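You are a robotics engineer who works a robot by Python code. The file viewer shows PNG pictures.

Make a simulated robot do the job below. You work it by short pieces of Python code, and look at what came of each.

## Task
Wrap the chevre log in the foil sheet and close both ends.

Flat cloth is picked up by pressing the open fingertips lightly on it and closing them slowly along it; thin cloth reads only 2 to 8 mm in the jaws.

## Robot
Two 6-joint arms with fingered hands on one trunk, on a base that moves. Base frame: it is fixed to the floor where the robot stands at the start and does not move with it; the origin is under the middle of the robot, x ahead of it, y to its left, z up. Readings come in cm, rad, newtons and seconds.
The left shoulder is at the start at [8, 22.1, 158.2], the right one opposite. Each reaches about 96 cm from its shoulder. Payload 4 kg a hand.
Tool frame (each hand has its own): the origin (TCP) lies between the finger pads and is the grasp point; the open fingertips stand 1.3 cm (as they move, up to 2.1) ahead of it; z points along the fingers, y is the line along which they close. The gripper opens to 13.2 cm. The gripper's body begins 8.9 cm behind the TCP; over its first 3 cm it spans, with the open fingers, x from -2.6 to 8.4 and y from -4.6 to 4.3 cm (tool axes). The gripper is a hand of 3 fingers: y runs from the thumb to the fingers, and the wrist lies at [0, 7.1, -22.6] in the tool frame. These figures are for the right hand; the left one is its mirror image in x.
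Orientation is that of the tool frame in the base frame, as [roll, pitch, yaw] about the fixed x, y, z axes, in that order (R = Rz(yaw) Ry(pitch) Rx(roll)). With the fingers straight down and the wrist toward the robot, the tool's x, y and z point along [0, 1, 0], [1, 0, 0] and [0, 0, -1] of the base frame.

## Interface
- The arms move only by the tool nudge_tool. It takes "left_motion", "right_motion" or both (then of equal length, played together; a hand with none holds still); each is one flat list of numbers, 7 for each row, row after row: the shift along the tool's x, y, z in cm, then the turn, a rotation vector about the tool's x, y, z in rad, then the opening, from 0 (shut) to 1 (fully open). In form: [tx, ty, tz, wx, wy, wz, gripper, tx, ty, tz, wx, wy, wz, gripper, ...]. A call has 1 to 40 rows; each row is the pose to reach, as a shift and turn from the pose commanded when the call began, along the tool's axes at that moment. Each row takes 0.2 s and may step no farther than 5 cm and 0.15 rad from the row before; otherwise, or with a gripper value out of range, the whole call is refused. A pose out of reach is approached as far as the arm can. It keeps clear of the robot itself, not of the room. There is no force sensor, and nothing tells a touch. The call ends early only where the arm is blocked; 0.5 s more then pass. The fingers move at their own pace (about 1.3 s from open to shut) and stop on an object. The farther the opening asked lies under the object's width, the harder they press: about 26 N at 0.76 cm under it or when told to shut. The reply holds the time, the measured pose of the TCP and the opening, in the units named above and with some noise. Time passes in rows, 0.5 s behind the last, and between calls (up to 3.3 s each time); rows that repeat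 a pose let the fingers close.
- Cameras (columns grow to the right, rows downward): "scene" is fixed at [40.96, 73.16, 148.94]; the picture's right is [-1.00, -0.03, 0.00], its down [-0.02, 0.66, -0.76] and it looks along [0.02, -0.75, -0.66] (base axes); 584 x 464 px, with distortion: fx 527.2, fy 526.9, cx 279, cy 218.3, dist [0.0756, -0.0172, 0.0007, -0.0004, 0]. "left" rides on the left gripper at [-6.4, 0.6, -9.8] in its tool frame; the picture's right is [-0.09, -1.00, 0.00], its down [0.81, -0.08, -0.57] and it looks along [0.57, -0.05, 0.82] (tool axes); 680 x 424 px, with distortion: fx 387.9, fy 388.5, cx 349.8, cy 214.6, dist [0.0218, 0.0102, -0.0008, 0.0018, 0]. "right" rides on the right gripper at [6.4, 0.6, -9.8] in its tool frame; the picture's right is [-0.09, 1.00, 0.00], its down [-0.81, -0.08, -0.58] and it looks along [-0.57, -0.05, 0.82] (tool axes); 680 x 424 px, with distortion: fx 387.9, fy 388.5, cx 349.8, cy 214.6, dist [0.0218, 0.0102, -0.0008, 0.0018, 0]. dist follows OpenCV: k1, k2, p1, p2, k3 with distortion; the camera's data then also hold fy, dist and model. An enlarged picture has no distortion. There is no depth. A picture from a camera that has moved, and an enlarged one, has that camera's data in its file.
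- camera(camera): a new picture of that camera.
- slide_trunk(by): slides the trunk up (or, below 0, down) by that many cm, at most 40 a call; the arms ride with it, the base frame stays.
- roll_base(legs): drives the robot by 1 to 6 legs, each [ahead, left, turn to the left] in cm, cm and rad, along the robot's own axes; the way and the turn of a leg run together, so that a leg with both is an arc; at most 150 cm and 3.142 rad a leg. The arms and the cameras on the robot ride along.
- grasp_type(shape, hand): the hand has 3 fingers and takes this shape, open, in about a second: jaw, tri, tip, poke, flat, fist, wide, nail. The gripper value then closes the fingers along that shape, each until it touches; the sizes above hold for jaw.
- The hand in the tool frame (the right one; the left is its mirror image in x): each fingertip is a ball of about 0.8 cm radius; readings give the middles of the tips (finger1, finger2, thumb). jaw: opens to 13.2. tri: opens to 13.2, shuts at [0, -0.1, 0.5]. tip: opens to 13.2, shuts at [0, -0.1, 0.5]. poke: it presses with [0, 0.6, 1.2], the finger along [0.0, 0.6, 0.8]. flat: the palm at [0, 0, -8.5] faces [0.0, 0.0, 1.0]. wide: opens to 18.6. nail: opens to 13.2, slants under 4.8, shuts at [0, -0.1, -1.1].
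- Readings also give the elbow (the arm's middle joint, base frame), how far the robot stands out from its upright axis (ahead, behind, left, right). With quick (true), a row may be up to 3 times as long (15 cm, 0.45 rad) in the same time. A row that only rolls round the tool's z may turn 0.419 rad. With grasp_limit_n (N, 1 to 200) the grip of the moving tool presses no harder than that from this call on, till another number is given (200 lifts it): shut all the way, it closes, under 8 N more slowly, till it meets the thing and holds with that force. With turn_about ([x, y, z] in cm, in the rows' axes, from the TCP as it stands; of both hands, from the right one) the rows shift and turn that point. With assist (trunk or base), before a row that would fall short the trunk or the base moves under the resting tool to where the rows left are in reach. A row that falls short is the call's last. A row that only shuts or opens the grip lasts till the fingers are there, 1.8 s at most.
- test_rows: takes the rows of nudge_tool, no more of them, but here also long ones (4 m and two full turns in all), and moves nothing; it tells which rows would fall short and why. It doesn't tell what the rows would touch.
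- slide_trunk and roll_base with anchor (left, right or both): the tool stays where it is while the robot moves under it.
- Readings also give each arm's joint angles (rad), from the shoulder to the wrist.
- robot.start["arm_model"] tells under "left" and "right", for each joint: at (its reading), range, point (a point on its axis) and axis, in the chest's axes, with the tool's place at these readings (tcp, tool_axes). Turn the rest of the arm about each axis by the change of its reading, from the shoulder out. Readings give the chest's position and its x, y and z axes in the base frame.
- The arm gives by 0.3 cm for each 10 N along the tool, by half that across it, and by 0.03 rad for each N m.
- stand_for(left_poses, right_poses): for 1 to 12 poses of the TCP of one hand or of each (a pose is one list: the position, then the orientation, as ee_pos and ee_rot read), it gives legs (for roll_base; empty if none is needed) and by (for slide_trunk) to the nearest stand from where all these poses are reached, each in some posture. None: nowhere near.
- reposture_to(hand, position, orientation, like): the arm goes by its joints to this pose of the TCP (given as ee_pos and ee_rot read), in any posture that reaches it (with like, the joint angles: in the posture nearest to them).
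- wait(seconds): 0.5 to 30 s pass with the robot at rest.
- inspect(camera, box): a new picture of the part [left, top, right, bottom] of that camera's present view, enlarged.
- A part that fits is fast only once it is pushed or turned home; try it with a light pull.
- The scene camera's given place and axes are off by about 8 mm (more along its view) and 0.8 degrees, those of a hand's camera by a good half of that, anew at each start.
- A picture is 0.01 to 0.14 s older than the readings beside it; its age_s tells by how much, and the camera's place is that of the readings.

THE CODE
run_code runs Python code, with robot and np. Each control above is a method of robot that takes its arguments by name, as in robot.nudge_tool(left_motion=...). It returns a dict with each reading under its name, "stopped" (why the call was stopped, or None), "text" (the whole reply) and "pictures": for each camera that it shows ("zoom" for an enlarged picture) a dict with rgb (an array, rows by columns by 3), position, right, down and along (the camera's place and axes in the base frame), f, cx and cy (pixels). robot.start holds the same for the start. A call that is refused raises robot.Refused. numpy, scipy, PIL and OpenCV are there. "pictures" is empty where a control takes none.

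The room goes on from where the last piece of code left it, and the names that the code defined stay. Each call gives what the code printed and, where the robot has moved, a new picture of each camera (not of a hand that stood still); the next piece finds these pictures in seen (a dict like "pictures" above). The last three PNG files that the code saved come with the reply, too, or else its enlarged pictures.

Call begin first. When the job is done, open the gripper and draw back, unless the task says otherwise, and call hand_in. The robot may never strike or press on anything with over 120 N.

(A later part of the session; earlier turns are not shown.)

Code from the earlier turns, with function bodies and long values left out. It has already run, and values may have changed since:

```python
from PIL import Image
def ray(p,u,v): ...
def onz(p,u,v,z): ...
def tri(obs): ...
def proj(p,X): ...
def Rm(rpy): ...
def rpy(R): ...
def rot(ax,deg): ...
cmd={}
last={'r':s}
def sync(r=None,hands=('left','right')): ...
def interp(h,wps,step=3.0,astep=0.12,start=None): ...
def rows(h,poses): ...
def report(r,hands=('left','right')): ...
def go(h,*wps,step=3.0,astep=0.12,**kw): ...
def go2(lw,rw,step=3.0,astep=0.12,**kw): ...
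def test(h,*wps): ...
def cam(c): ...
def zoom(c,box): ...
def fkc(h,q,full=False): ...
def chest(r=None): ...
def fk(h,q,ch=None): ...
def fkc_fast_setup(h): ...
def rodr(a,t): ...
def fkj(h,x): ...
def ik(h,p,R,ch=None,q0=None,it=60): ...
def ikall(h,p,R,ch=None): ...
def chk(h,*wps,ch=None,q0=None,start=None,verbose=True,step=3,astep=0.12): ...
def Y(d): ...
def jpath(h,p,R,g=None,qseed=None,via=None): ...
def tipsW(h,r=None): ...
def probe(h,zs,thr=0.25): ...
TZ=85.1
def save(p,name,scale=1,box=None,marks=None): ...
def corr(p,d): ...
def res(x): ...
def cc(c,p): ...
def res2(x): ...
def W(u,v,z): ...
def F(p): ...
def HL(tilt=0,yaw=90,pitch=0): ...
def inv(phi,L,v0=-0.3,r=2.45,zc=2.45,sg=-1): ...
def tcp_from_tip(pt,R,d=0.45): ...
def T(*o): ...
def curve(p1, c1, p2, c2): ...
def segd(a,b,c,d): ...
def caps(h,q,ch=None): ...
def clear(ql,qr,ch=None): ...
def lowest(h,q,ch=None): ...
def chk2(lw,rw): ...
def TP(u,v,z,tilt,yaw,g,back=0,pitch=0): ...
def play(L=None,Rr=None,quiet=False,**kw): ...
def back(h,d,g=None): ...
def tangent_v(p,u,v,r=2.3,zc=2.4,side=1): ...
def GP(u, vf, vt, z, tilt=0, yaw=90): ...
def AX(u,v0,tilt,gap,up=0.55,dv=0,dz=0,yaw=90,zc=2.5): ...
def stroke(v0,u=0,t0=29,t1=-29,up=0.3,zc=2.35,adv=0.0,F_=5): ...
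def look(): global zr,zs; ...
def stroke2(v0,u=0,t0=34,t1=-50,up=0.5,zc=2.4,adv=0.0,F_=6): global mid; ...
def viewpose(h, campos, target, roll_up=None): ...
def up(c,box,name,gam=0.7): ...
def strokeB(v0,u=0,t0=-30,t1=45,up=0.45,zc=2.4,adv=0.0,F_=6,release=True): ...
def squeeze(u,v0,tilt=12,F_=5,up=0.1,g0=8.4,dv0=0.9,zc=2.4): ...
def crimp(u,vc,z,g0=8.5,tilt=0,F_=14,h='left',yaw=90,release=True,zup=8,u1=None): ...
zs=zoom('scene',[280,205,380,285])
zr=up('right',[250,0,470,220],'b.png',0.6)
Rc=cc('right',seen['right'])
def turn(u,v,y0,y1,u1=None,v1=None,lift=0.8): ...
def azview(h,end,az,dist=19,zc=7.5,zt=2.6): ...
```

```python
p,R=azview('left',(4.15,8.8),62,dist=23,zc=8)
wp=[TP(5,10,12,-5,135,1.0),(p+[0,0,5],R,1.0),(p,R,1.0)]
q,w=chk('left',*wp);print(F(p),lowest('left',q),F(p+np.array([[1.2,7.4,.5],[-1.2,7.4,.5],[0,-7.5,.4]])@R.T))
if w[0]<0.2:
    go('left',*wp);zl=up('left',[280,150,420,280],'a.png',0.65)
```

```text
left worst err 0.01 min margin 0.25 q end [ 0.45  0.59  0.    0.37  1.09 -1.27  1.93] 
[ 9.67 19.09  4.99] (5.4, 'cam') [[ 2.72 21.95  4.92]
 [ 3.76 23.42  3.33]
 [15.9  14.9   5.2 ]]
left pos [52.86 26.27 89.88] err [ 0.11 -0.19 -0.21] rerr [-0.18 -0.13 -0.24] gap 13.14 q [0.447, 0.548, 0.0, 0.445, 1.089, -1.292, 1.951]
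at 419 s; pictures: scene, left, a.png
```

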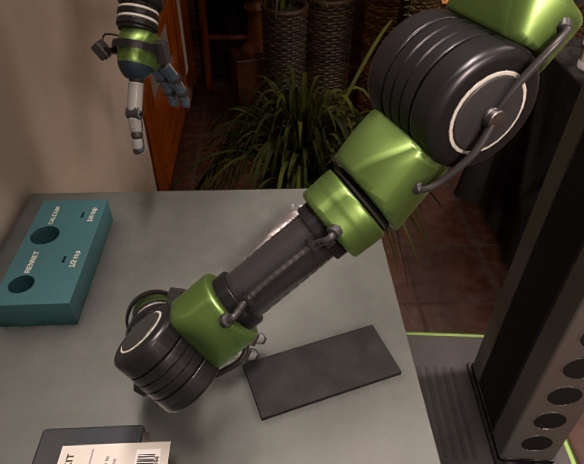

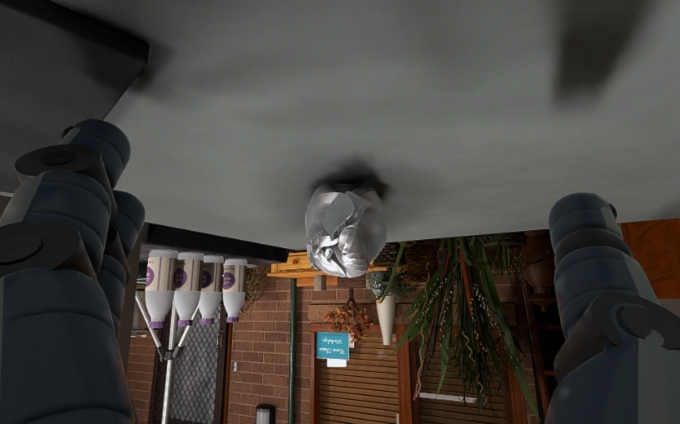

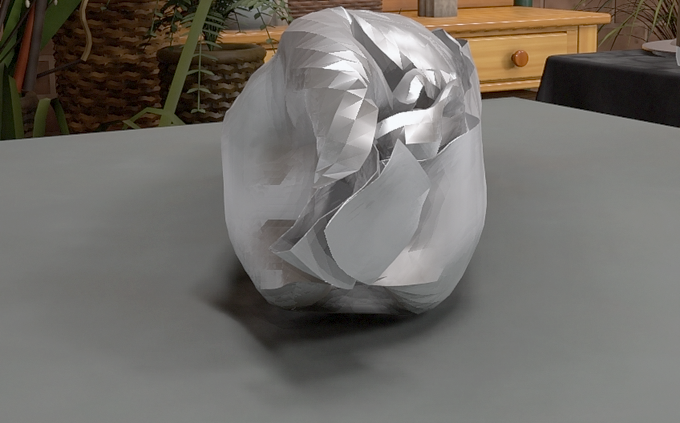

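```python
go('left',(cmd['left'][0]+[0,-1,5],None,1.0),TP(5,10,12,-5,135,0.8),TP(0.3,2.15,9.5,0,148,0.62),quiet=True)
ok=turn(0.3,2.15,150,35,u1=7,v1=2.15)
```

```text
left worst err 0.02 min margin 0.05 q end [-0.17  0.34  0.    1.14  0.54 -1.93  0.92] 
gap 4.54
gap 4.53
at 440 s; pictures: scene, left
```

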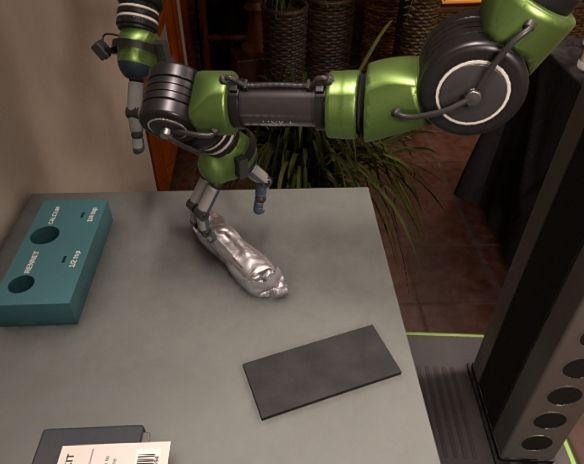

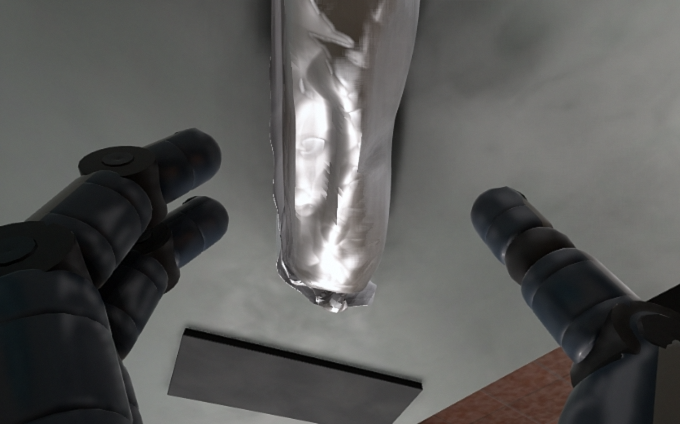

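```python
for az in (125,118,110,102):
    p,R=azview('left',(2.6,8.45),az,dist=21,zc=8)
    wp=[TP(6,6,11,0,90,1.0),TP(3,12,12,-15,140,1.0),(p+[0,0,5],R,1.0),(p,R,1.0)]
    q,w=chk('left',*wp);print(az,F(p),lowest('left',q),F(p+np.array([[1.2,7.4,.5],[-1.2,7.4,.5],[0,-7.5,.4]])@R.T))
    if w[0]<0.2 and w[1]>0.04:
        go('left',*wp);zl=up('left',[280,150,420,280],'a.png',0.65);break
```

```text
left worst err 0.05 min margin 0.00 q end [ 0.45 -0.41  0.    1.61  1.02 -0.47  2.78] 
125 [-2.95 16.45  4.76] (5.5, 'cam') [[-8.66 11.57  4.67]
 [-9.51 13.18  3.11]
 [ 3.61 20.1   4.95]]
left worst err 0.00 min margin 0.11 q end [ 0.51 -0.33  0.    1.56  1.07 -0.63  2.65] 
118 [-1.93 17.07  4.76] (5.5, 'cam') [[-8.2  12.92  4.67]
 [-8.85 14.62  3.11]
 [ 5.02 19.89  4.95]]
left pos [41.28 23.69 89.92] err [-0.02 -0.02  0.06] rerr [-0.14  0.11  0.03] gap 13.17 q [0.515, -0.347, 0.0, 1.574, 1.073, -0.634, 2.644]
at 446 s; pictures: scene, left, a.png
```

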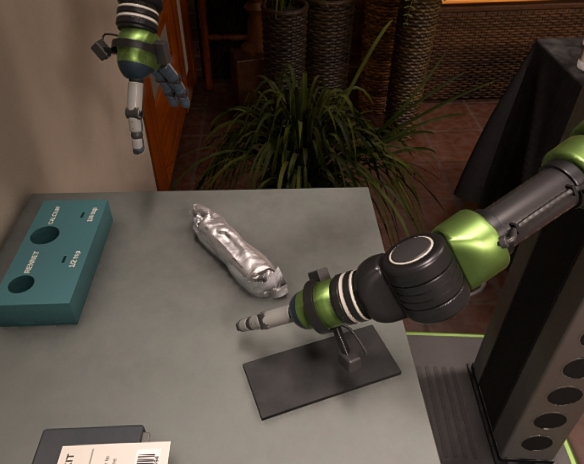

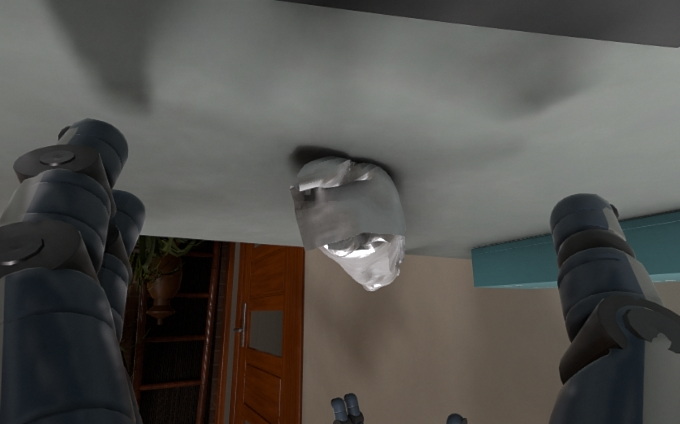

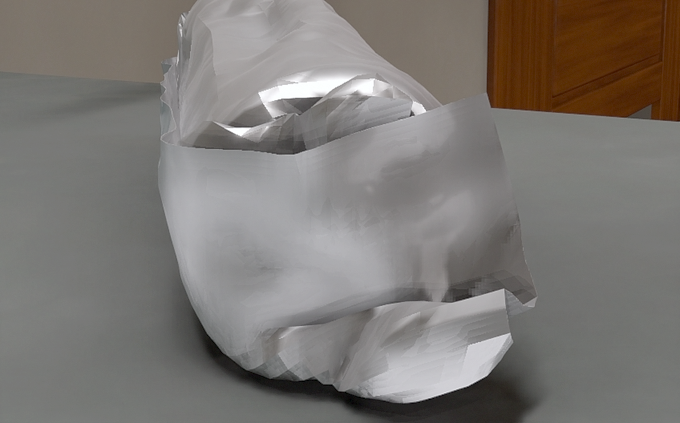

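```python
wp=[(cmd['left'][0]+[3,0,5],None,1.0),TP(3,12,12,-15,140,1.0),TP(6,6,11,0,90,0.8),TP(7,2.15,9.5,0,36,0.62)]
chk('left',*wp);go('left',*wp,quiet=True)
ok=turn(7,2.15,35,90,u1=0.3,v1=2.15)
go('left',AX(4,2.2,10,8,up=12));look()
```

```text
left worst err 0.00 min margin 0.07 q end [-0.17  0.33  0.    1.17  0.55 -1.94  0.94] 
left worst err 0.01 min margin 0.07 q end [-0.17 -0.04  0.    1.62  0.68 -1.43  1.75] 
gap 4.69
gap 4.72
left pos [48.16  6.98 99.92] err [-0.13 -0.11  0.06] rerr [-0.34 -0.02 -0.19] gap 7.98 q [-0.293, 0.089, 0.0, 1.658, 0.492, -1.548, 1.963]
at 467 s; pictures: scene, left, 350_zoom.png, 351_zoom.png
```

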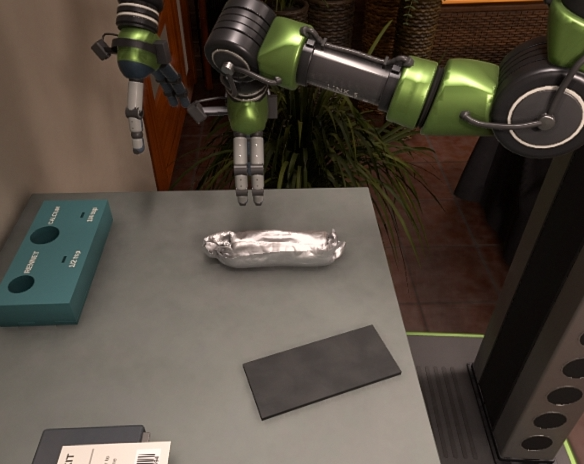

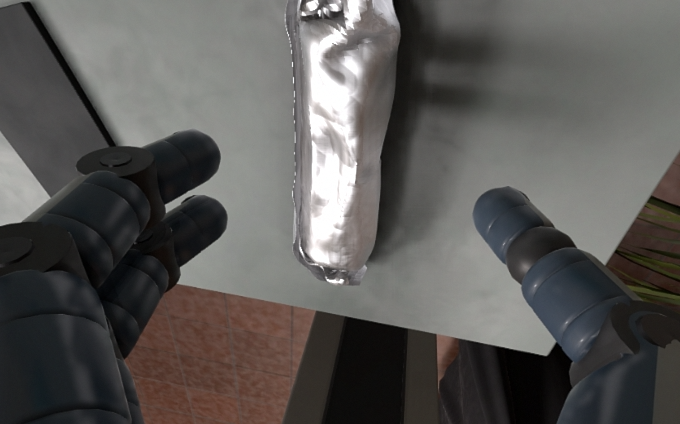

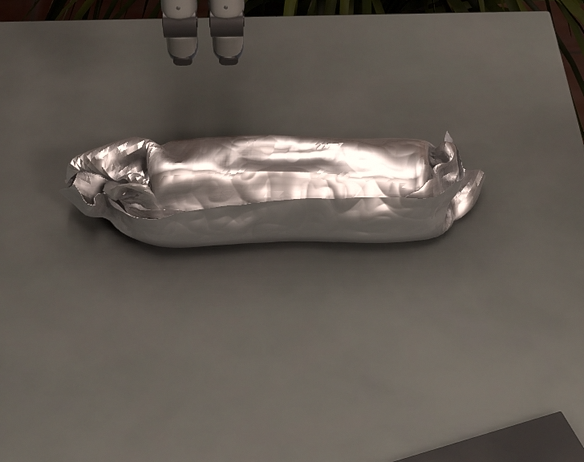

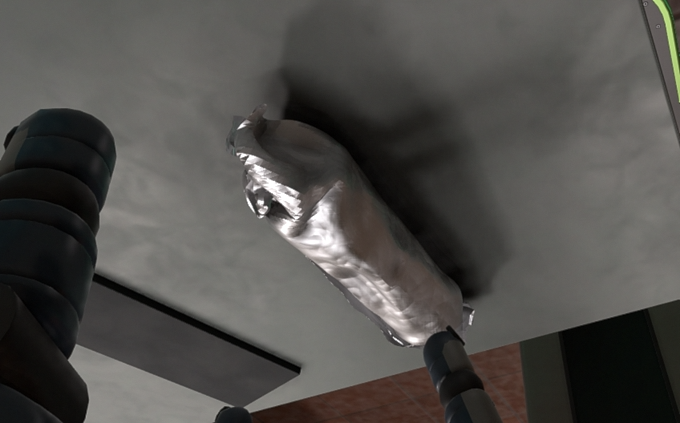

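```python
Lc=cc('left',seen['left']);Zs=cc('scene',zs);Zr=cc('right',zr)
print('L back',[tangent_v(Lc,*uv,side=-1,r=2.45,zc=2.4) for uv in [(398,50),(384,150),(378,230)]])
print('L front',[tangent_v(Lc,*uv,side=1,r=2.45,zc=2.4) for uv in [(289,50),(295,150),(293,230)]])
print('tip',T((Zs,66,183),(Zr,240,122)),'shoulder',F(onz(Zs,155,150,TZ+4.7)),F(onz(Zs,430,150,TZ+4.7)))
crimp(10.8,2.6,3.3,g0=8,tilt=8,F_=14,u1=10.7,release=False)
zs=zoom('scene',[180,205,280,285])
```

```text
L back [array([6.17, 2.07]), array([0.35, 1.97]), array([-5.76,  1.5 ])]
L front [array([5.59, 3.05]), array([-0.25,  2.65]), array([-6.58,  2.71])]
tip (array([12.41,  2.34,  3.64]), [0.05, 0.05]) shoulder [7.43 0.89 4.7 ] [-8.19  1.32  4.7 ]
crimp [[11.82, 3.11, 3.42], [9.47, 3.12, 3.45], [10.67, 1.95, 3.52]] 0.57
at 476 s; pictures: scene, left, 355_zoom.png
```

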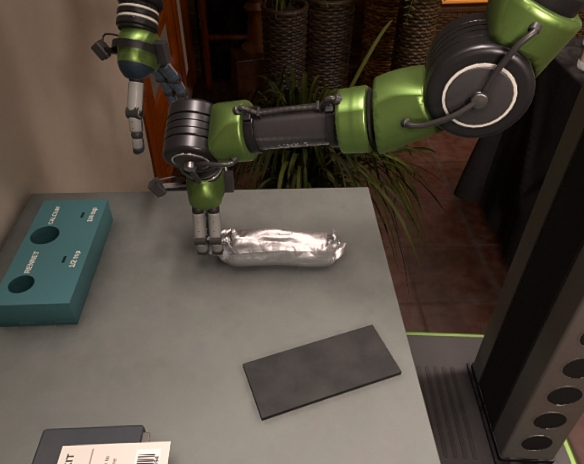

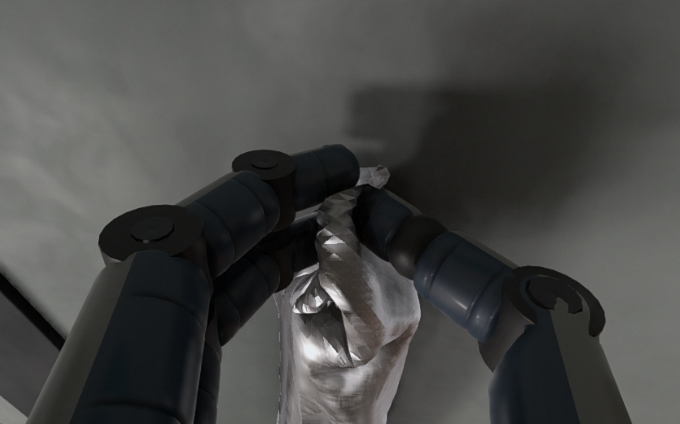

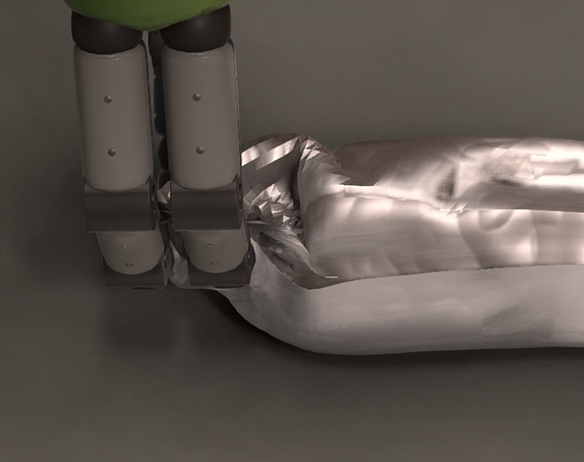

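```python
go('left',TP(10.7,2.6,3.3,8,90,0.4)+(8,),TP(10.7,2.6,3.3,8,90,0.45,7),step=1.5,quiet=True)
squeeze(4.8,2.5,tilt=28,up=0.35,g0=7.2,dv0=0.0,zc=2.5)
squeeze(-5.3,2.15,tilt=28,up=0.35,g0=7.2,dv0=0.0,zc=2.5)
strokeB(2.3,u=-0.3,t0=32,t1=-32,adv=2.4,F_=5);look()
```

```text
squeeze 4.8 [[6.05, 5.16, 4.28], [3.66, 5.05, 4.22], [4.89, -0.61, 1.32]] 4.74
squeeze -5.3 [[-4.18, 4.77, 4.33], [-6.52, 4.78, 4.25], [-5.33, -0.76, 1.49]] 4.59
left worst err 0.00 min margin 0.35 q end [ 0.08 -0.07  0.    1.63  0.91 -1.58  1.55] 
grip [[0.9, 4.69, 4.44], [-1.42, 4.62, 4.42], [-0.22, -0.68, 1.18]] 4.58
end [[0.94, 7.54, 1.11], [-1.45, 7.43, 1.09], [-0.21, 2.3, 4.57]] 4.61
left pos [ 47.81   9.39 100.07] err [-0.02 -0.18  0.21] rerr [-0.    0.06 -0.01] gap 7.88 q [-0.239, 0.063, 0.0, 1.695, 0.497, -1.587, 1.922]
at 514 s; pictures: scene, left, 369_zoom.png, 370_zoom.png
```

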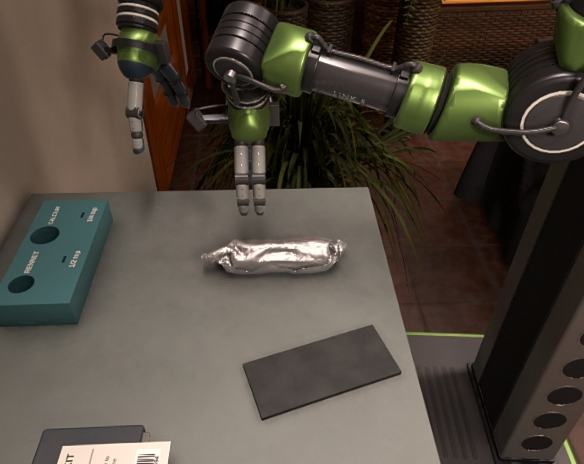

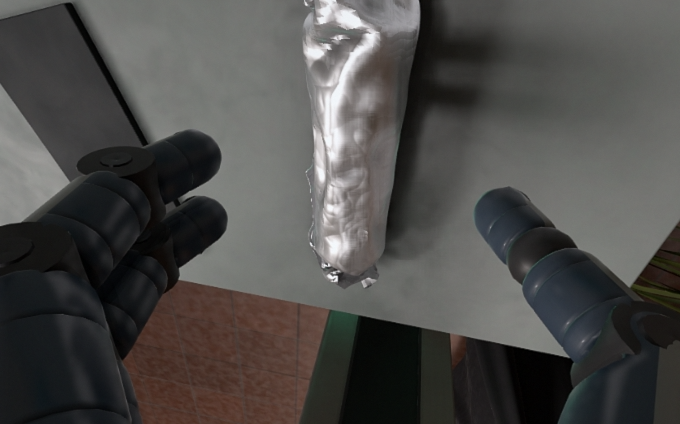

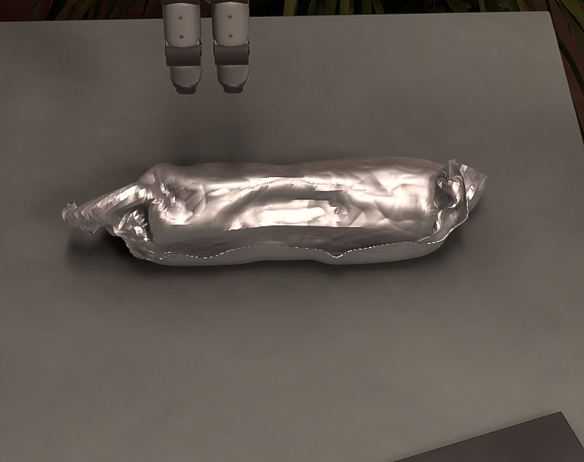

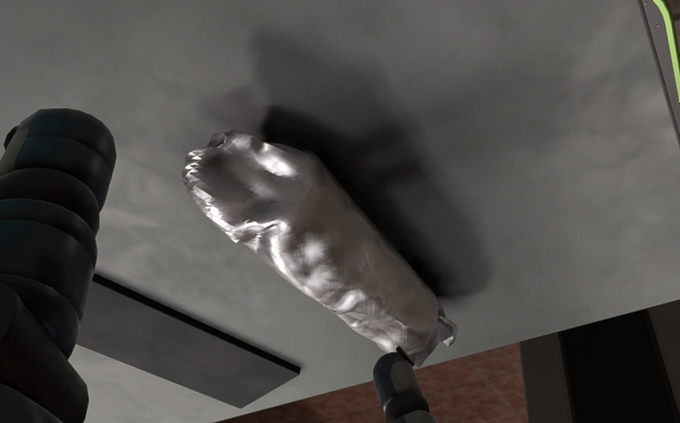

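```python
Lc=cc('left',seen['left'])
print('L back',[tangent_v(Lc,*uv,side=-1,r=2.45,zc=2.4) for uv in [(415,50),(397,150),(387,230)]])
print('L front',[tangent_v(Lc,*uv,side=1,r=2.45,zc=2.4) for uv in [(303,50),(312,140),(312,230)]])
strokeB(3.7,u=-0.3,t0=33,t1=-47,adv=2.0,F_=5);look()
```

```text
L back [array([5.93, 3.83]), array([0.09, 3.82]), array([-6.11,  3.51])]
L front [array([5.29, 4.99]), array([0.1 , 4.29]), array([-6.94,  4.01])]
left worst err 0.01 min margin 0.18 q end [ 0.11 -0.08  0.    1.63  0.91 -1.6   1.53] 
grip [[0.79, 5.91, 4.54], [-1.66, 5.85, 4.52], [-0.43, 0.97, 1.51]] 4.34
end [[1.03, 8.01, 1.14], [-1.39, 7.86, 1.24], [-0.14, 4.18, 5.47]] 4.11
left pos [47.68 10.6  99.79] err [-0.09  0.04 -0.07] rerr [ 0.01 -0.17 -0.24] gap 7.92 q [-0.213, 0.052, 0.0, 1.7, 0.503, -1.59, 1.892]
at 531 s; pictures: scene, left, 377_zoom.png, 378_zoom.png
```

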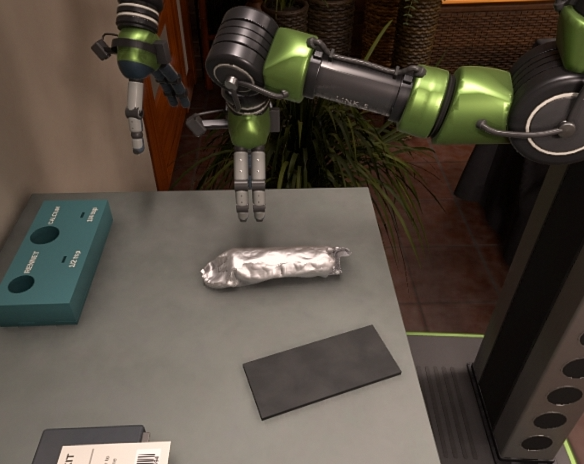

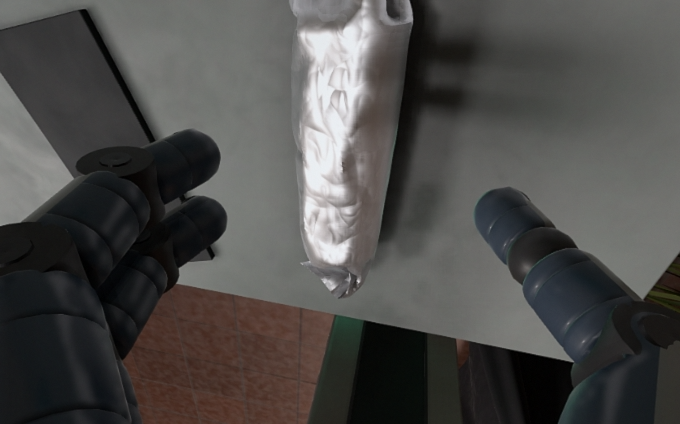

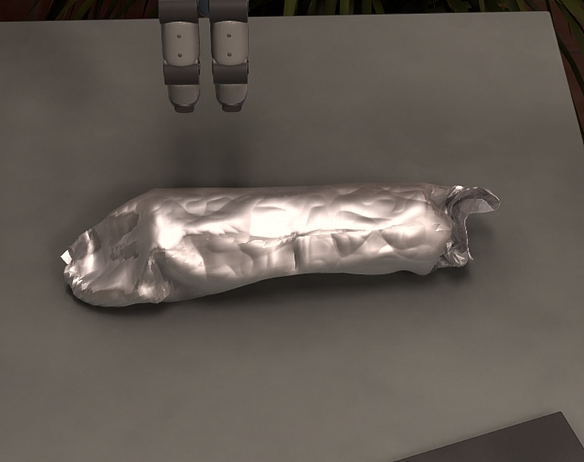

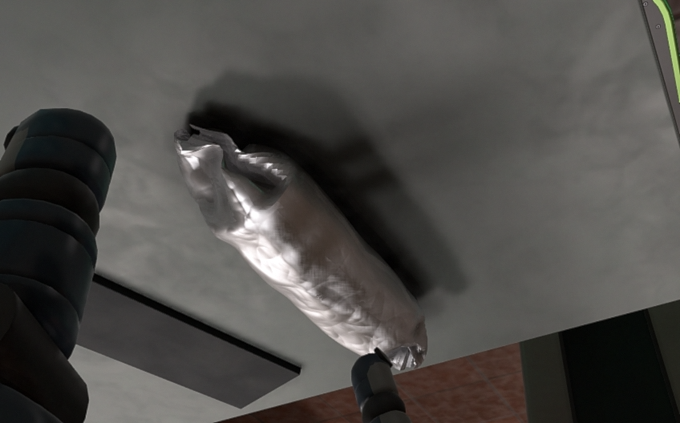

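```python
za=zoom('scene',[315,235,365,285]);Image.fromarray(za['rgb']).save('a.png')
go('left',TP(-9,6.5,10,-10,90,0.8,pitch=-15))
zl=up('left',[280,60,440,200],'b.png',0.65)
```

```text
left pos [34.86 12.7  95.3 ] err [ 0.07 -0.09 -0.23] rerr [-0.25 -0.27 -0.12] gap 10.57 q [0.049, -0.464, 0.0, 1.929, 0.915, -1.293, 1.316]
at 533 s; pictures: scene, left, a.png, b.png
```

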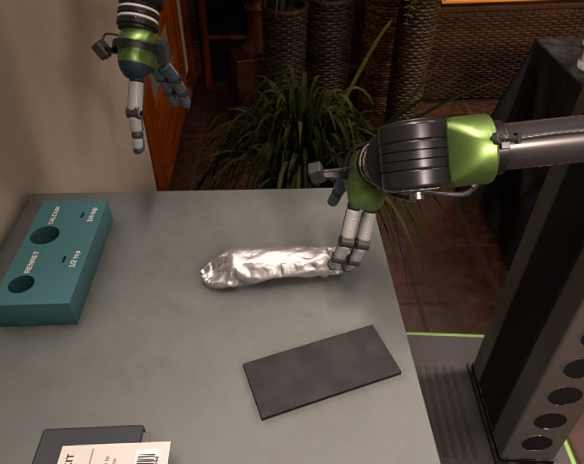

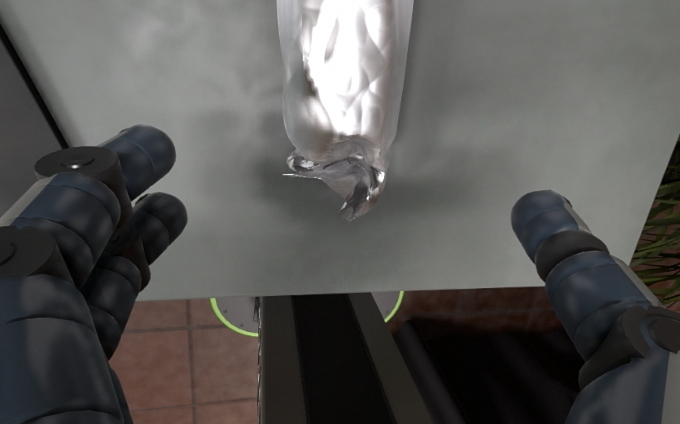

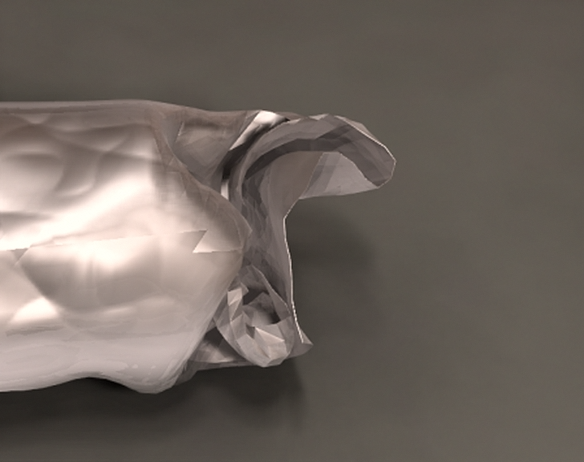

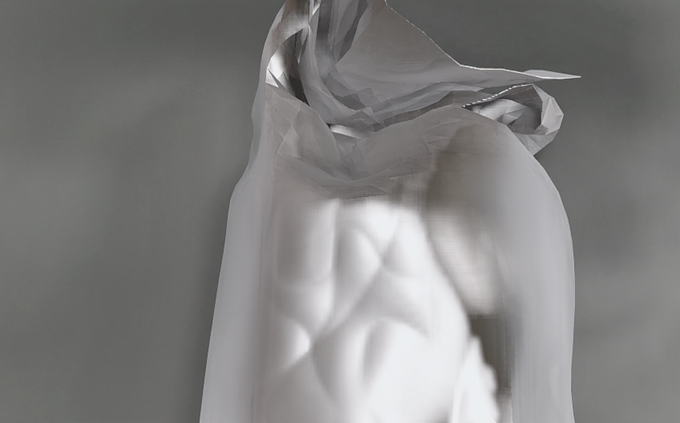

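```python
Lc=cc('left',seen['left']);Za=cc('scene',za)
print('keel',T((Za,393,165),(Lc,352,221)),'corner',T((Za,313,347),(Lc,282,174)))
print('L back',[tangent_v(Lc,*uv,side=-1,r=2.45,zc=2.4) for uv in [(413,10),(403,80)]])
print('L front',[tangent_v(Lc,*uv,side=1,r=2.45,zc=2.4) for uv in [(278,10),(283,80)]])
go('left',TP(0,7,12,0,90,0.8),TP(15,7.5,9,0,90,0.8,pitch=8))
zl=up('left',[260,90,440,270],'b.png',0.65)
za=zoom('scene',[192,240,252,300]);Image.fromarray(za['rgb']).save('a.png')
```

```text
keel (array([-11.82,   4.92,   3.96]), [0.09, 0.09]) corner (array([-9.99,  8.27,  2.85]), [0.03, 0.03])
L back [array([-2.42,  5.21]), array([-5.27,  5.25])]
L front [array([-2.95,  6.15]), array([-5.73,  5.87])]
left pos [59.03 15.13 94.28] err [ 0.17 -0.1  -0.27] rerr [ 0.04 -0.03 -0.02] gap 10.57 q [0.003, 0.468, 0.0, 0.93, 0.707, -1.506, 1.59]
at 536 s; pictures: scene, left, b.png, a.png
```

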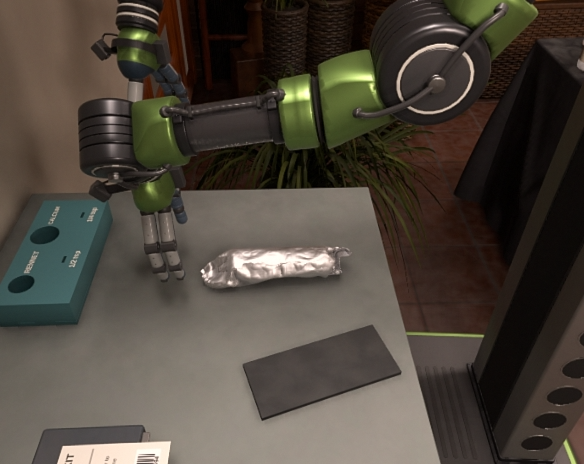

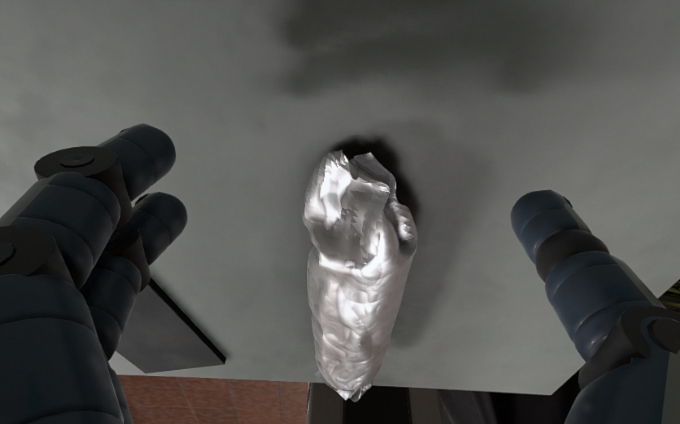

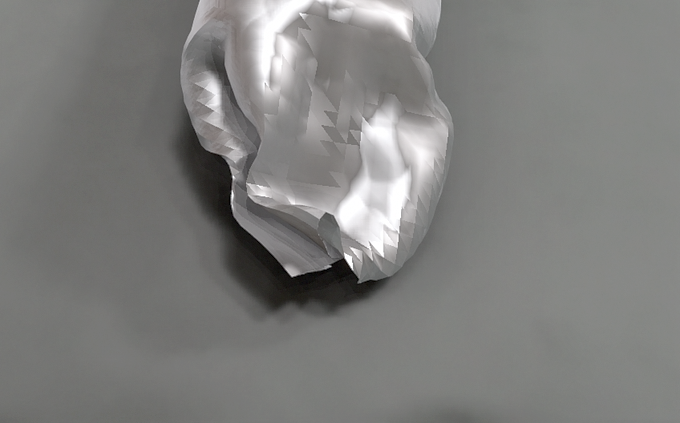

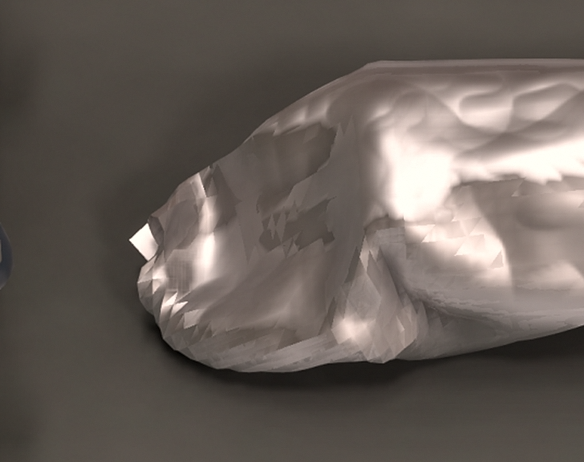

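```python
Lc=cc('left',seen['left']);Za=cc('scene',za)
print('front tip',T((Za,160,330),(Lc,338,151)),'lower corner',T((Za,129,238),(Lc,370,152)),'upper back',T((Za,197,175),(Lc,388,187)))
print('L back',[tangent_v(Lc,*uv,side=-1,r=2.45,zc=2.4) for uv in [(414,255),(400,300),(385,355)]])
print('L front',[tangent_v(Lc,*uv,side=1,r=2.45,zc=2.4) for uv in [(308,255),(310,300),(316,355)]])
```

```text
front tip (array([11.82,  7.88,  0.83]), [0.13, 0.13]) lower corner (array([12.55,  6.27,  1.87]), [0.06, 0.06]) upper back (array([11.13,  5.22,  2.69]), [0.09, 0.09])
L back [array([6.61, 5.28]), array([2.12, 5.29]), array([-5.29,  5.14])]
L front [array([5.24, 6.66]), array([0.51, 6.44]), array([-7.45,  5.78])]
at 536 s; pictures: none, as the robot has not moved
```

```python
go('left',TP(10.4,6.6,2.3,-15,90,7/13.2,6),TP(10.4,6.6,2.3,-15,90,7/13.2),step=1.5,quiet=True,grasp_limit_n=14)
print(F(tipsW('left')))
go('left',TP(10.3,6.5,1.6,-15,90,0)+(12,),(None,None,0,3))
print(F(tipsW('left')))
z1=up('left',[230,110,470,400],'c.png',0.65)
go('left',TP(10.3,6.5,1.95,-15,90,0.35)+(8,),TP(10.3,6.5,1.95,-15,90,0.4,6),step=1.5,quiet=True)
go('left',TP(15,7.5,9,0,90,0.8,pitch=8))
zl=up('left',[260,90,440,270],'b.png',0.65)
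za=zoom('scene',[192,240,252,300]);Image.fromarray(za['rgb']).save('a.png')
```

```text
[[11.69 10.5   0.99]
 [ 9.32 10.54  1.03]
 [10.41  2.27  3.28]]
left pos [54.16 14.08 87.22] err [-0.    0.03  0.09] rerr [-0.11  0.17 -0.24] gap 0.52 q [0.099, 0.311, 0.0, 0.878, 0.984, -1.388, 1.232]
[[11.45  7.3   1.49]
 [ 9.19  7.2   1.54]
 [10.28  6.22  2.14]]
left pos [59.08 15.14 94.6 ] err [ 0.22 -0.09  0.05] rerr [-0.27  0.18 -0.21] gap 10.6 q [0.007, 0.468, 0.0, 0.939, 0.71, -1.52, 1.593]
at 548 s; pictures: scene, left, c.png, b.png, a.png
```

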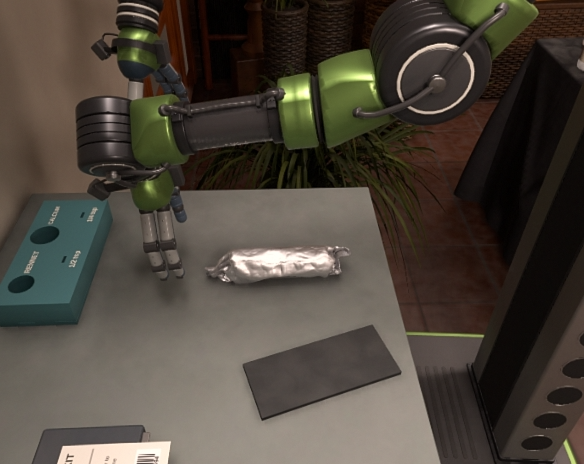

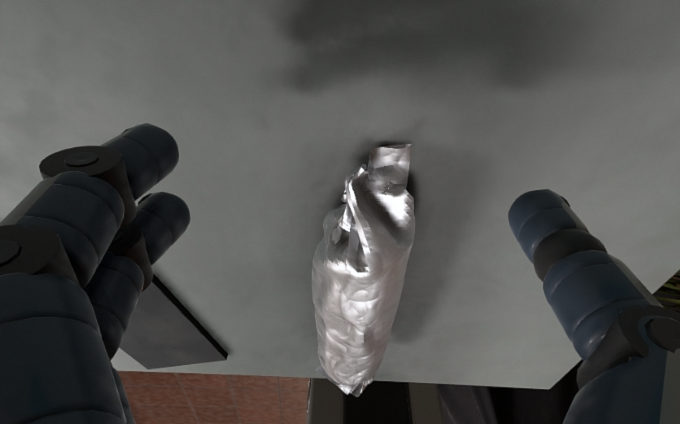

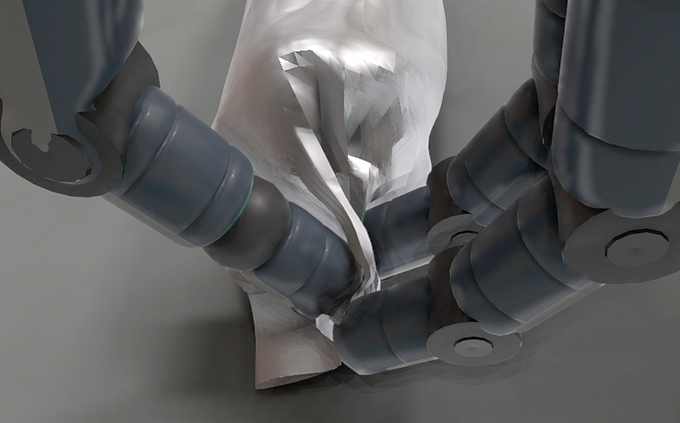

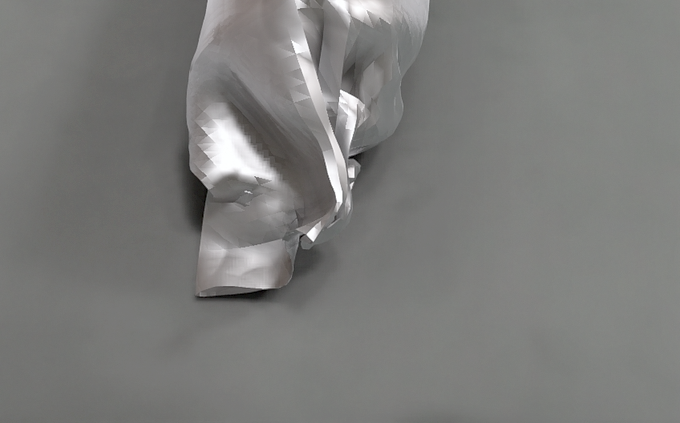

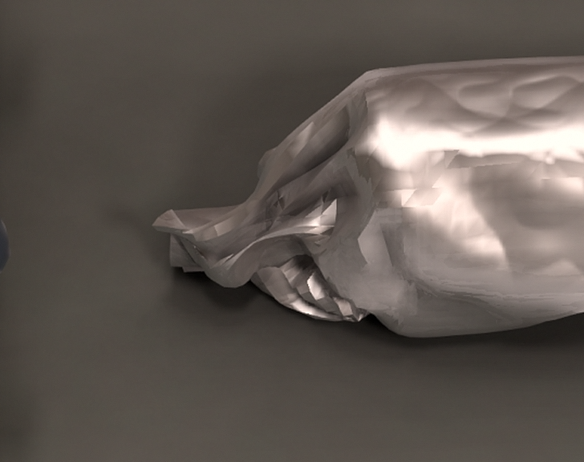

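```python
Lc=cc('left',seen['left'])
print('L back',[tangent_v(Lc,*uv,side=-1,r=2.45,zc=2.4) for uv in [(411,255),(398,300),(383,355)]])
print('L front',[tangent_v(Lc,*uv,side=1,r=2.45,zc=2.4) for uv in [(313,265),(314,300),(318,355)]])
sync()
vh=5.7
hold=AX(4.6,vh,20,7.5,up=0.0,yaw=-90)
lw=[TP(-11.8,6,11,-14,90,0.03),TP(-11.8,1.2,7,-14,90,0.03),TP(-11.8,1.2,3.2,-14,90,0.03),TP(-11.8,4.5,3.2,-14,80,0.03,pitch=-8),TP(-10.8,5.8,3.2,-14,70,0.03,pitch=-10)]
rw=[AX(4.6,vh,20,8,up=7,yaw=-90),hold,hold,hold,hold]
chk2(lw,rw)
```

```text
L back [array([6.05, 5.22]), array([1.43, 5.18]), array([-6.23,  5.05])]
L front [array([3.71, 6.26]), array([-0.2 ,  6.09]), array([-8.4 ,  5.52])]
L e0.00 m0.40 R e0.00 m0.62 (4.6, 'cam', 'wr') (17.1, 'wr') (14.8, 'wr')
L e0.00 m0.51 R e0.01 m0.75 (0.9, 'cam', 'wr') (13.1, 'wr') (8.2, 'wr')
L e0.00 m0.69 R e0.01 m0.75 (-0.3, 'cam', 'wr') (9.3, 'wr') (8.2, 'wr')
L e0.00 m0.63 R e0.01 m0.75 (2.5, 'cam', 'wr') (9.2, 'wr') (8.2, 'wr')
L e0.00 m0.51 R e0.01 m0.75 (2.4, 'cam', 'wr') (9.1, 'wr') (8.2, 'wr')
at 548 s; pictures: none, as the robot has not moved
```

```python
hold=AX(4.8,vh,22,7.2,up=0.1,dz=0.3,yaw=-90)
lw=[TP(-11.8,6,11,-18,100,0.03,pitch=-12),TP(-11.8,1.0,7,-18,100,0.03,pitch=-12),TP(-11.8,1.0,3.1,-18,100,0.03,pitch=-12),TP(-11.9,4.5,3.1,-18,92,0.03,pitch=-12),TP(-10.9,5.8,3.1,-18,85,0.03,pitch=-12)]
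rw=[AX(4.8,vh,22,8,up=7,yaw=-90),hold,hold,hold,hold]
chk2(lw,rw)
go('left',TP(4,8,13,-5,90,0.4),lw[0],quiet=True)
go('right',(W(12,-2,16),HL(10,-95),0.7),rw[0],quiet=True)
go('right',hold,step=1.5,quiet=True,grasp_limit_n=6)
go('right',AX(4.8,vh,22,5.0,up=0.1,yaw=-90)+(5,),(None,None,0.2,4),(None,None,0.2,2))
print(F(tipsW('right')))
go('left',lw[1],lw[2],step=1.5)
za=zoom('scene',[300,225,380,290])
```

```text
L e0.00 m0.47 R e0.00 m0.63 (8.8, 'hand', 'hand') (16.6, 'wr') (14.5, 'wr')
L e0.00 m0.63 R e0.01 m0.74 (4.9, 'cam', 'wr') (12.6, 'wr') (8.4, 'wr')
L e0.00 m0.68 R e0.01 m0.74 (4.0, 'cam', 'wr') (8.7, 'wr') (8.4, 'wr')
L e0.00 m0.71 R e0.01 m0.74 (5.3, 'cam', 'wr') (8.7, 'wr') (8.4, 'wr')
L e0.00 m0.63 R e0.01 m0.74 (4.7, 'cam', 'wr') (8.7, 'wr') (8.4, 'wr')
right pos [48.64 12.45 88.01] err [-0.11 -0.13 -0.1 ] rerr [0.25 0.19 0.01] gap 4.68 q [-0.438, 0.356, 0.0, 0.771, 1.241, -1.056, 1.311]
[[5.88 2.59 1.27]
 [3.47 2.57 1.16]
 [4.73 8.42 3.77]]
left pos [32.31  7.31 88.38] err [-0.05  0.12 -0.24] rerr [ 0.21 -0.2   0.3 ] gap 0.52 q [-0.119, -0.457, 0.0, 1.663, 1.18, -0.965, 1.295]
at 560 s; pictures: scene, right, left, 401_zoom.png
```

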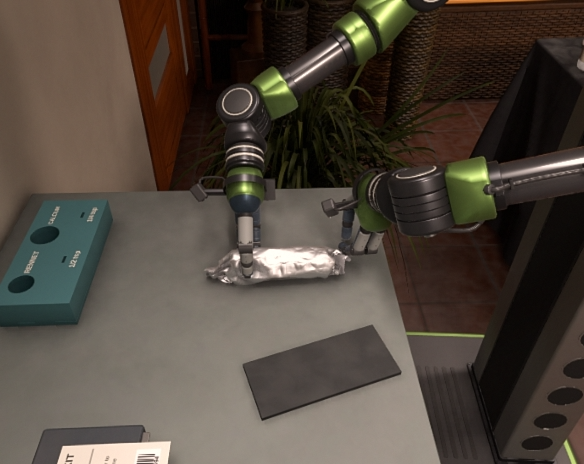

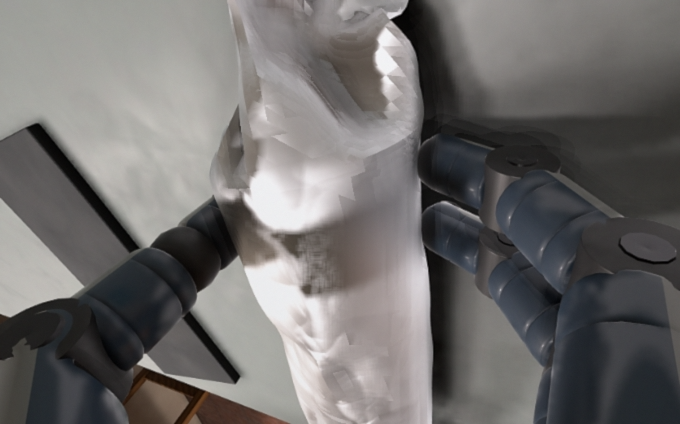

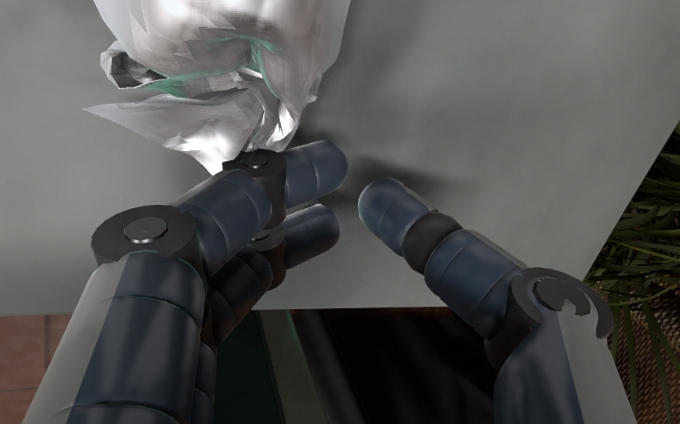

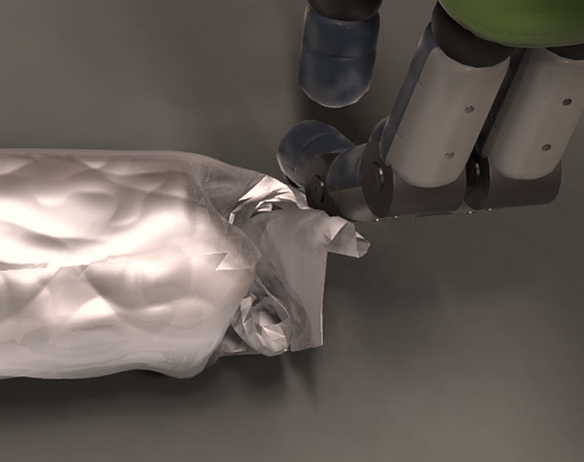

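```python
go('left',TP(-12.3,2.5,3.0,-18,96,0.03,pitch=-12),TP(-12.2,4.5,3.0,-15,92,0.03,pitch=-12),TP(-11.4,5.4,3.1,-12,88,0.03,pitch=-8),step=0.4,quiet=True)
go('left',TP(-10.8,5.6,3.1,-10,88,0.03,pitch=-4),step=0.25)
print(F(tipsW('left')),F(tipsW('right')))
z1=up('left',[80,0,400,220],'c.png',0.65)
go('left',TP(-13,5.6,3.6,-10,90,0.03,pitch=-6),TP(-12,6,10,-12,95,0.03,pitch=-12),TP(-10,6.5,10,-12,95,0.7,pitch=-15),step=1.5,quiet=True)
za=zoom('scene',[300,225,380,290]);Image.fromarray(za['rgb']).save('a.png')
zl=up('left',[260,20,440,200],'b.png',0.65)
```

```text
left pos [32.92 11.66 88.53] err [-0.21 -0.13 -0.11] rerr [ 0.23 -0.12 -0.15] gap 0.52 q [0.01, -0.354, 0.0, 1.674, 0.895, -1.337, 1.333]
[[ -9.77   6.39   2.84]
 [-12.2    6.5    2.65]
 [-11.03   4.43   3.23]] [[5.87 2.59 1.28]
 [3.46 2.57 1.17]
 [4.72 8.42 3.78]]
at 567 s; pictures: scene, left, c.png, a.png, b.png
```

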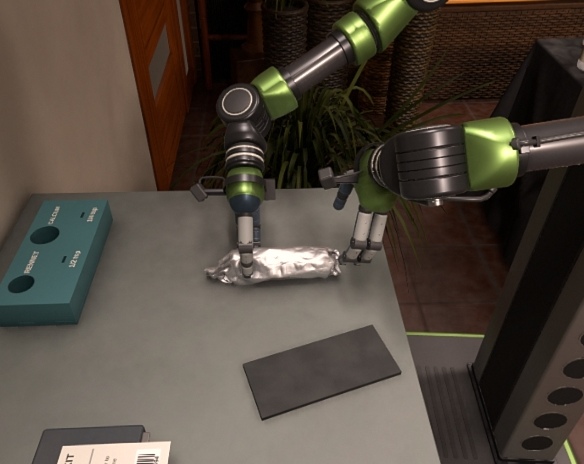

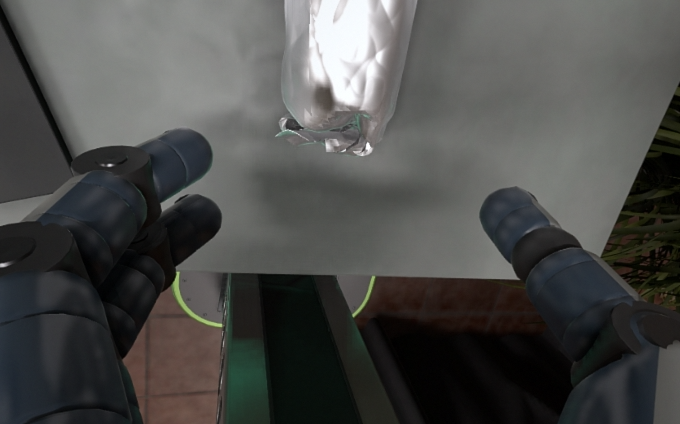

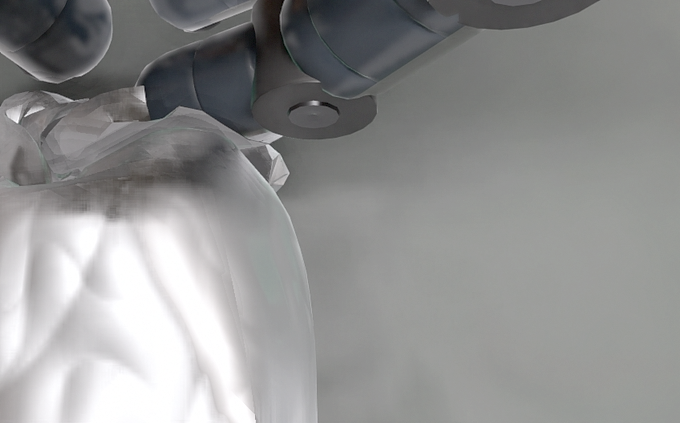

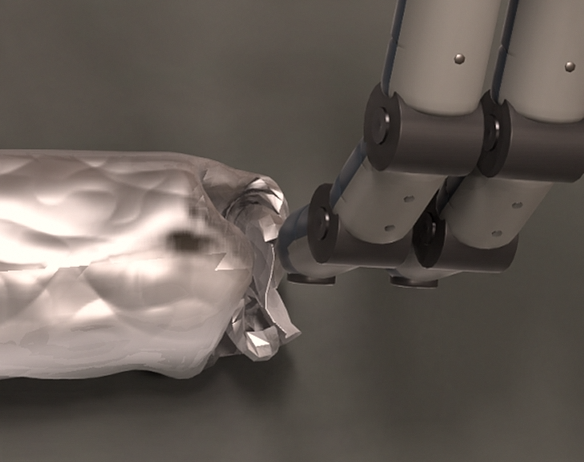

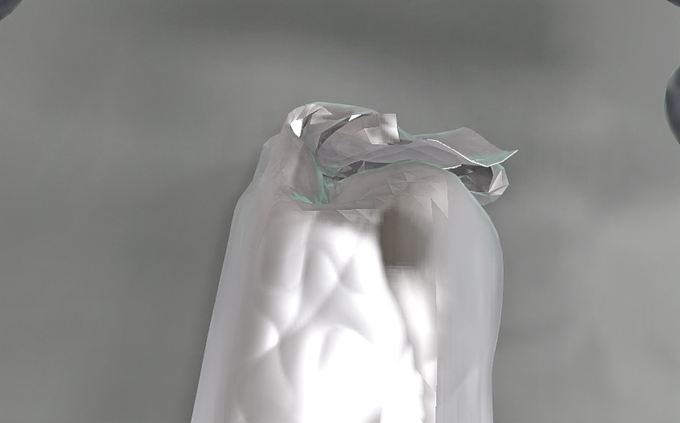

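```python
go('right',AX(4.8,vh,22,7.0,up=0.1,dz=0.35,yaw=-90)+(6,),AX(4.8,vh,22,7.6,up=6,dz=0.3,yaw=-90),step=1.5,quiet=True)
go('right',TP(12,-2,15,5,-95,1.0),([64,-8,104],rot('y',5)@Y(-105),1.0),quiet=True)
go('left',TP(-0.5,5.5,10,0,91,0.62),quiet=True)
ok=turn(-0.5,5.5,91,36,u1=6,v1=3.5)
p,R=azview('left',(1.6,9.8),118,dist=21,zc=8)
wp=[TP(6,7,11,0,90,1.0),TP(3,13,12,-15,140,1.0),(p+[0,0,5],R,1.0),(p,R,1.0)]
q,w=chk('left',*wp)
if w[0]<0.2:
    go('left',*wp);zl=up('left',[280,150,420,280],'a.png',0.65)
for az in (-55,-62,-70):
    p2,R2=azview('right',(10.4,-2.8),az,dist=23,zc=8)
    wp2=[(p2+[0,0,9],R2,1.0),(p2,R2,1.0)]
    q,w=chk('right',*wp2);print(az,p2,lowest('right',q))
```

```text
left worst err 0.01 min margin 0.05 q end [-0.14  0.29  0.    1.21  0.54 -1.95  0.92] 
gap 4.47
gap 4.39
left worst err 0.00 min margin 0.09 q end [ 0.58 -0.34  0.    1.56  1.09 -0.69  2.59] 
left pos [40.02 24.91 89.53] err [-0.19 -0.09 -0.33] rerr [ 0.02 -0.25 -0.03] gap 13.18 q [0.592, -0.353, 0.0, 1.567, 1.112, -0.691, 2.562]
right worst err 5.40 min margin 0.02 q end [-0.02  0.81  0.    0.06  1.2  -1.01  1.93] [(0.0, 0.58), (0.0, 0.61), (0.0, 0.64), (0.0, 0.67), (0.0, 0.67), (0.0, 0.56), (0.0, 0.41), (0.2, 0.18), (2.2, 0.02), (3.8, 0.02), (5.4, 0.02)]
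-55 [62.17 -4.44 90.09] (9.1, 'cam')
right worst err 3.20 min margin 0.39 q end [ 0.    0.61  0.    0.43  1.16 -1.01  2.14] [(0.0, 0.58), (0.0, 0.62), (0.0, 0.65), (0.0, 0.69), (0.0, 0.72), (0.0, 0.71), (0.0, 0.67), (0.0, 0.63), (0.0, 0.39), (1.5, 0.4), (3.2, 0.4)]
-62 [61.01 -5.26 90.09] (7.9, 'cam')
right worst err 0.76 min margin 0.04 q end [ 0.02  0.75  0.    0.07  1.39 -0.89  1.9 ] [(0.0, 0.59), (0.0, 0.62), (0.0, 0.65), (0.0, 0.69), (0.0, 0.7), (0.0, 0.64), (0.0, 0.58), (0.0, 0.52), (0.0, 0.47), (0.0, 0.58), (0.0, 0.55), (0.8, 0.04)]
-70 [59.57 -6.02 90.09] (6.1, 'cam')
at 595 s; pictures: scene, right, left, a.png
```

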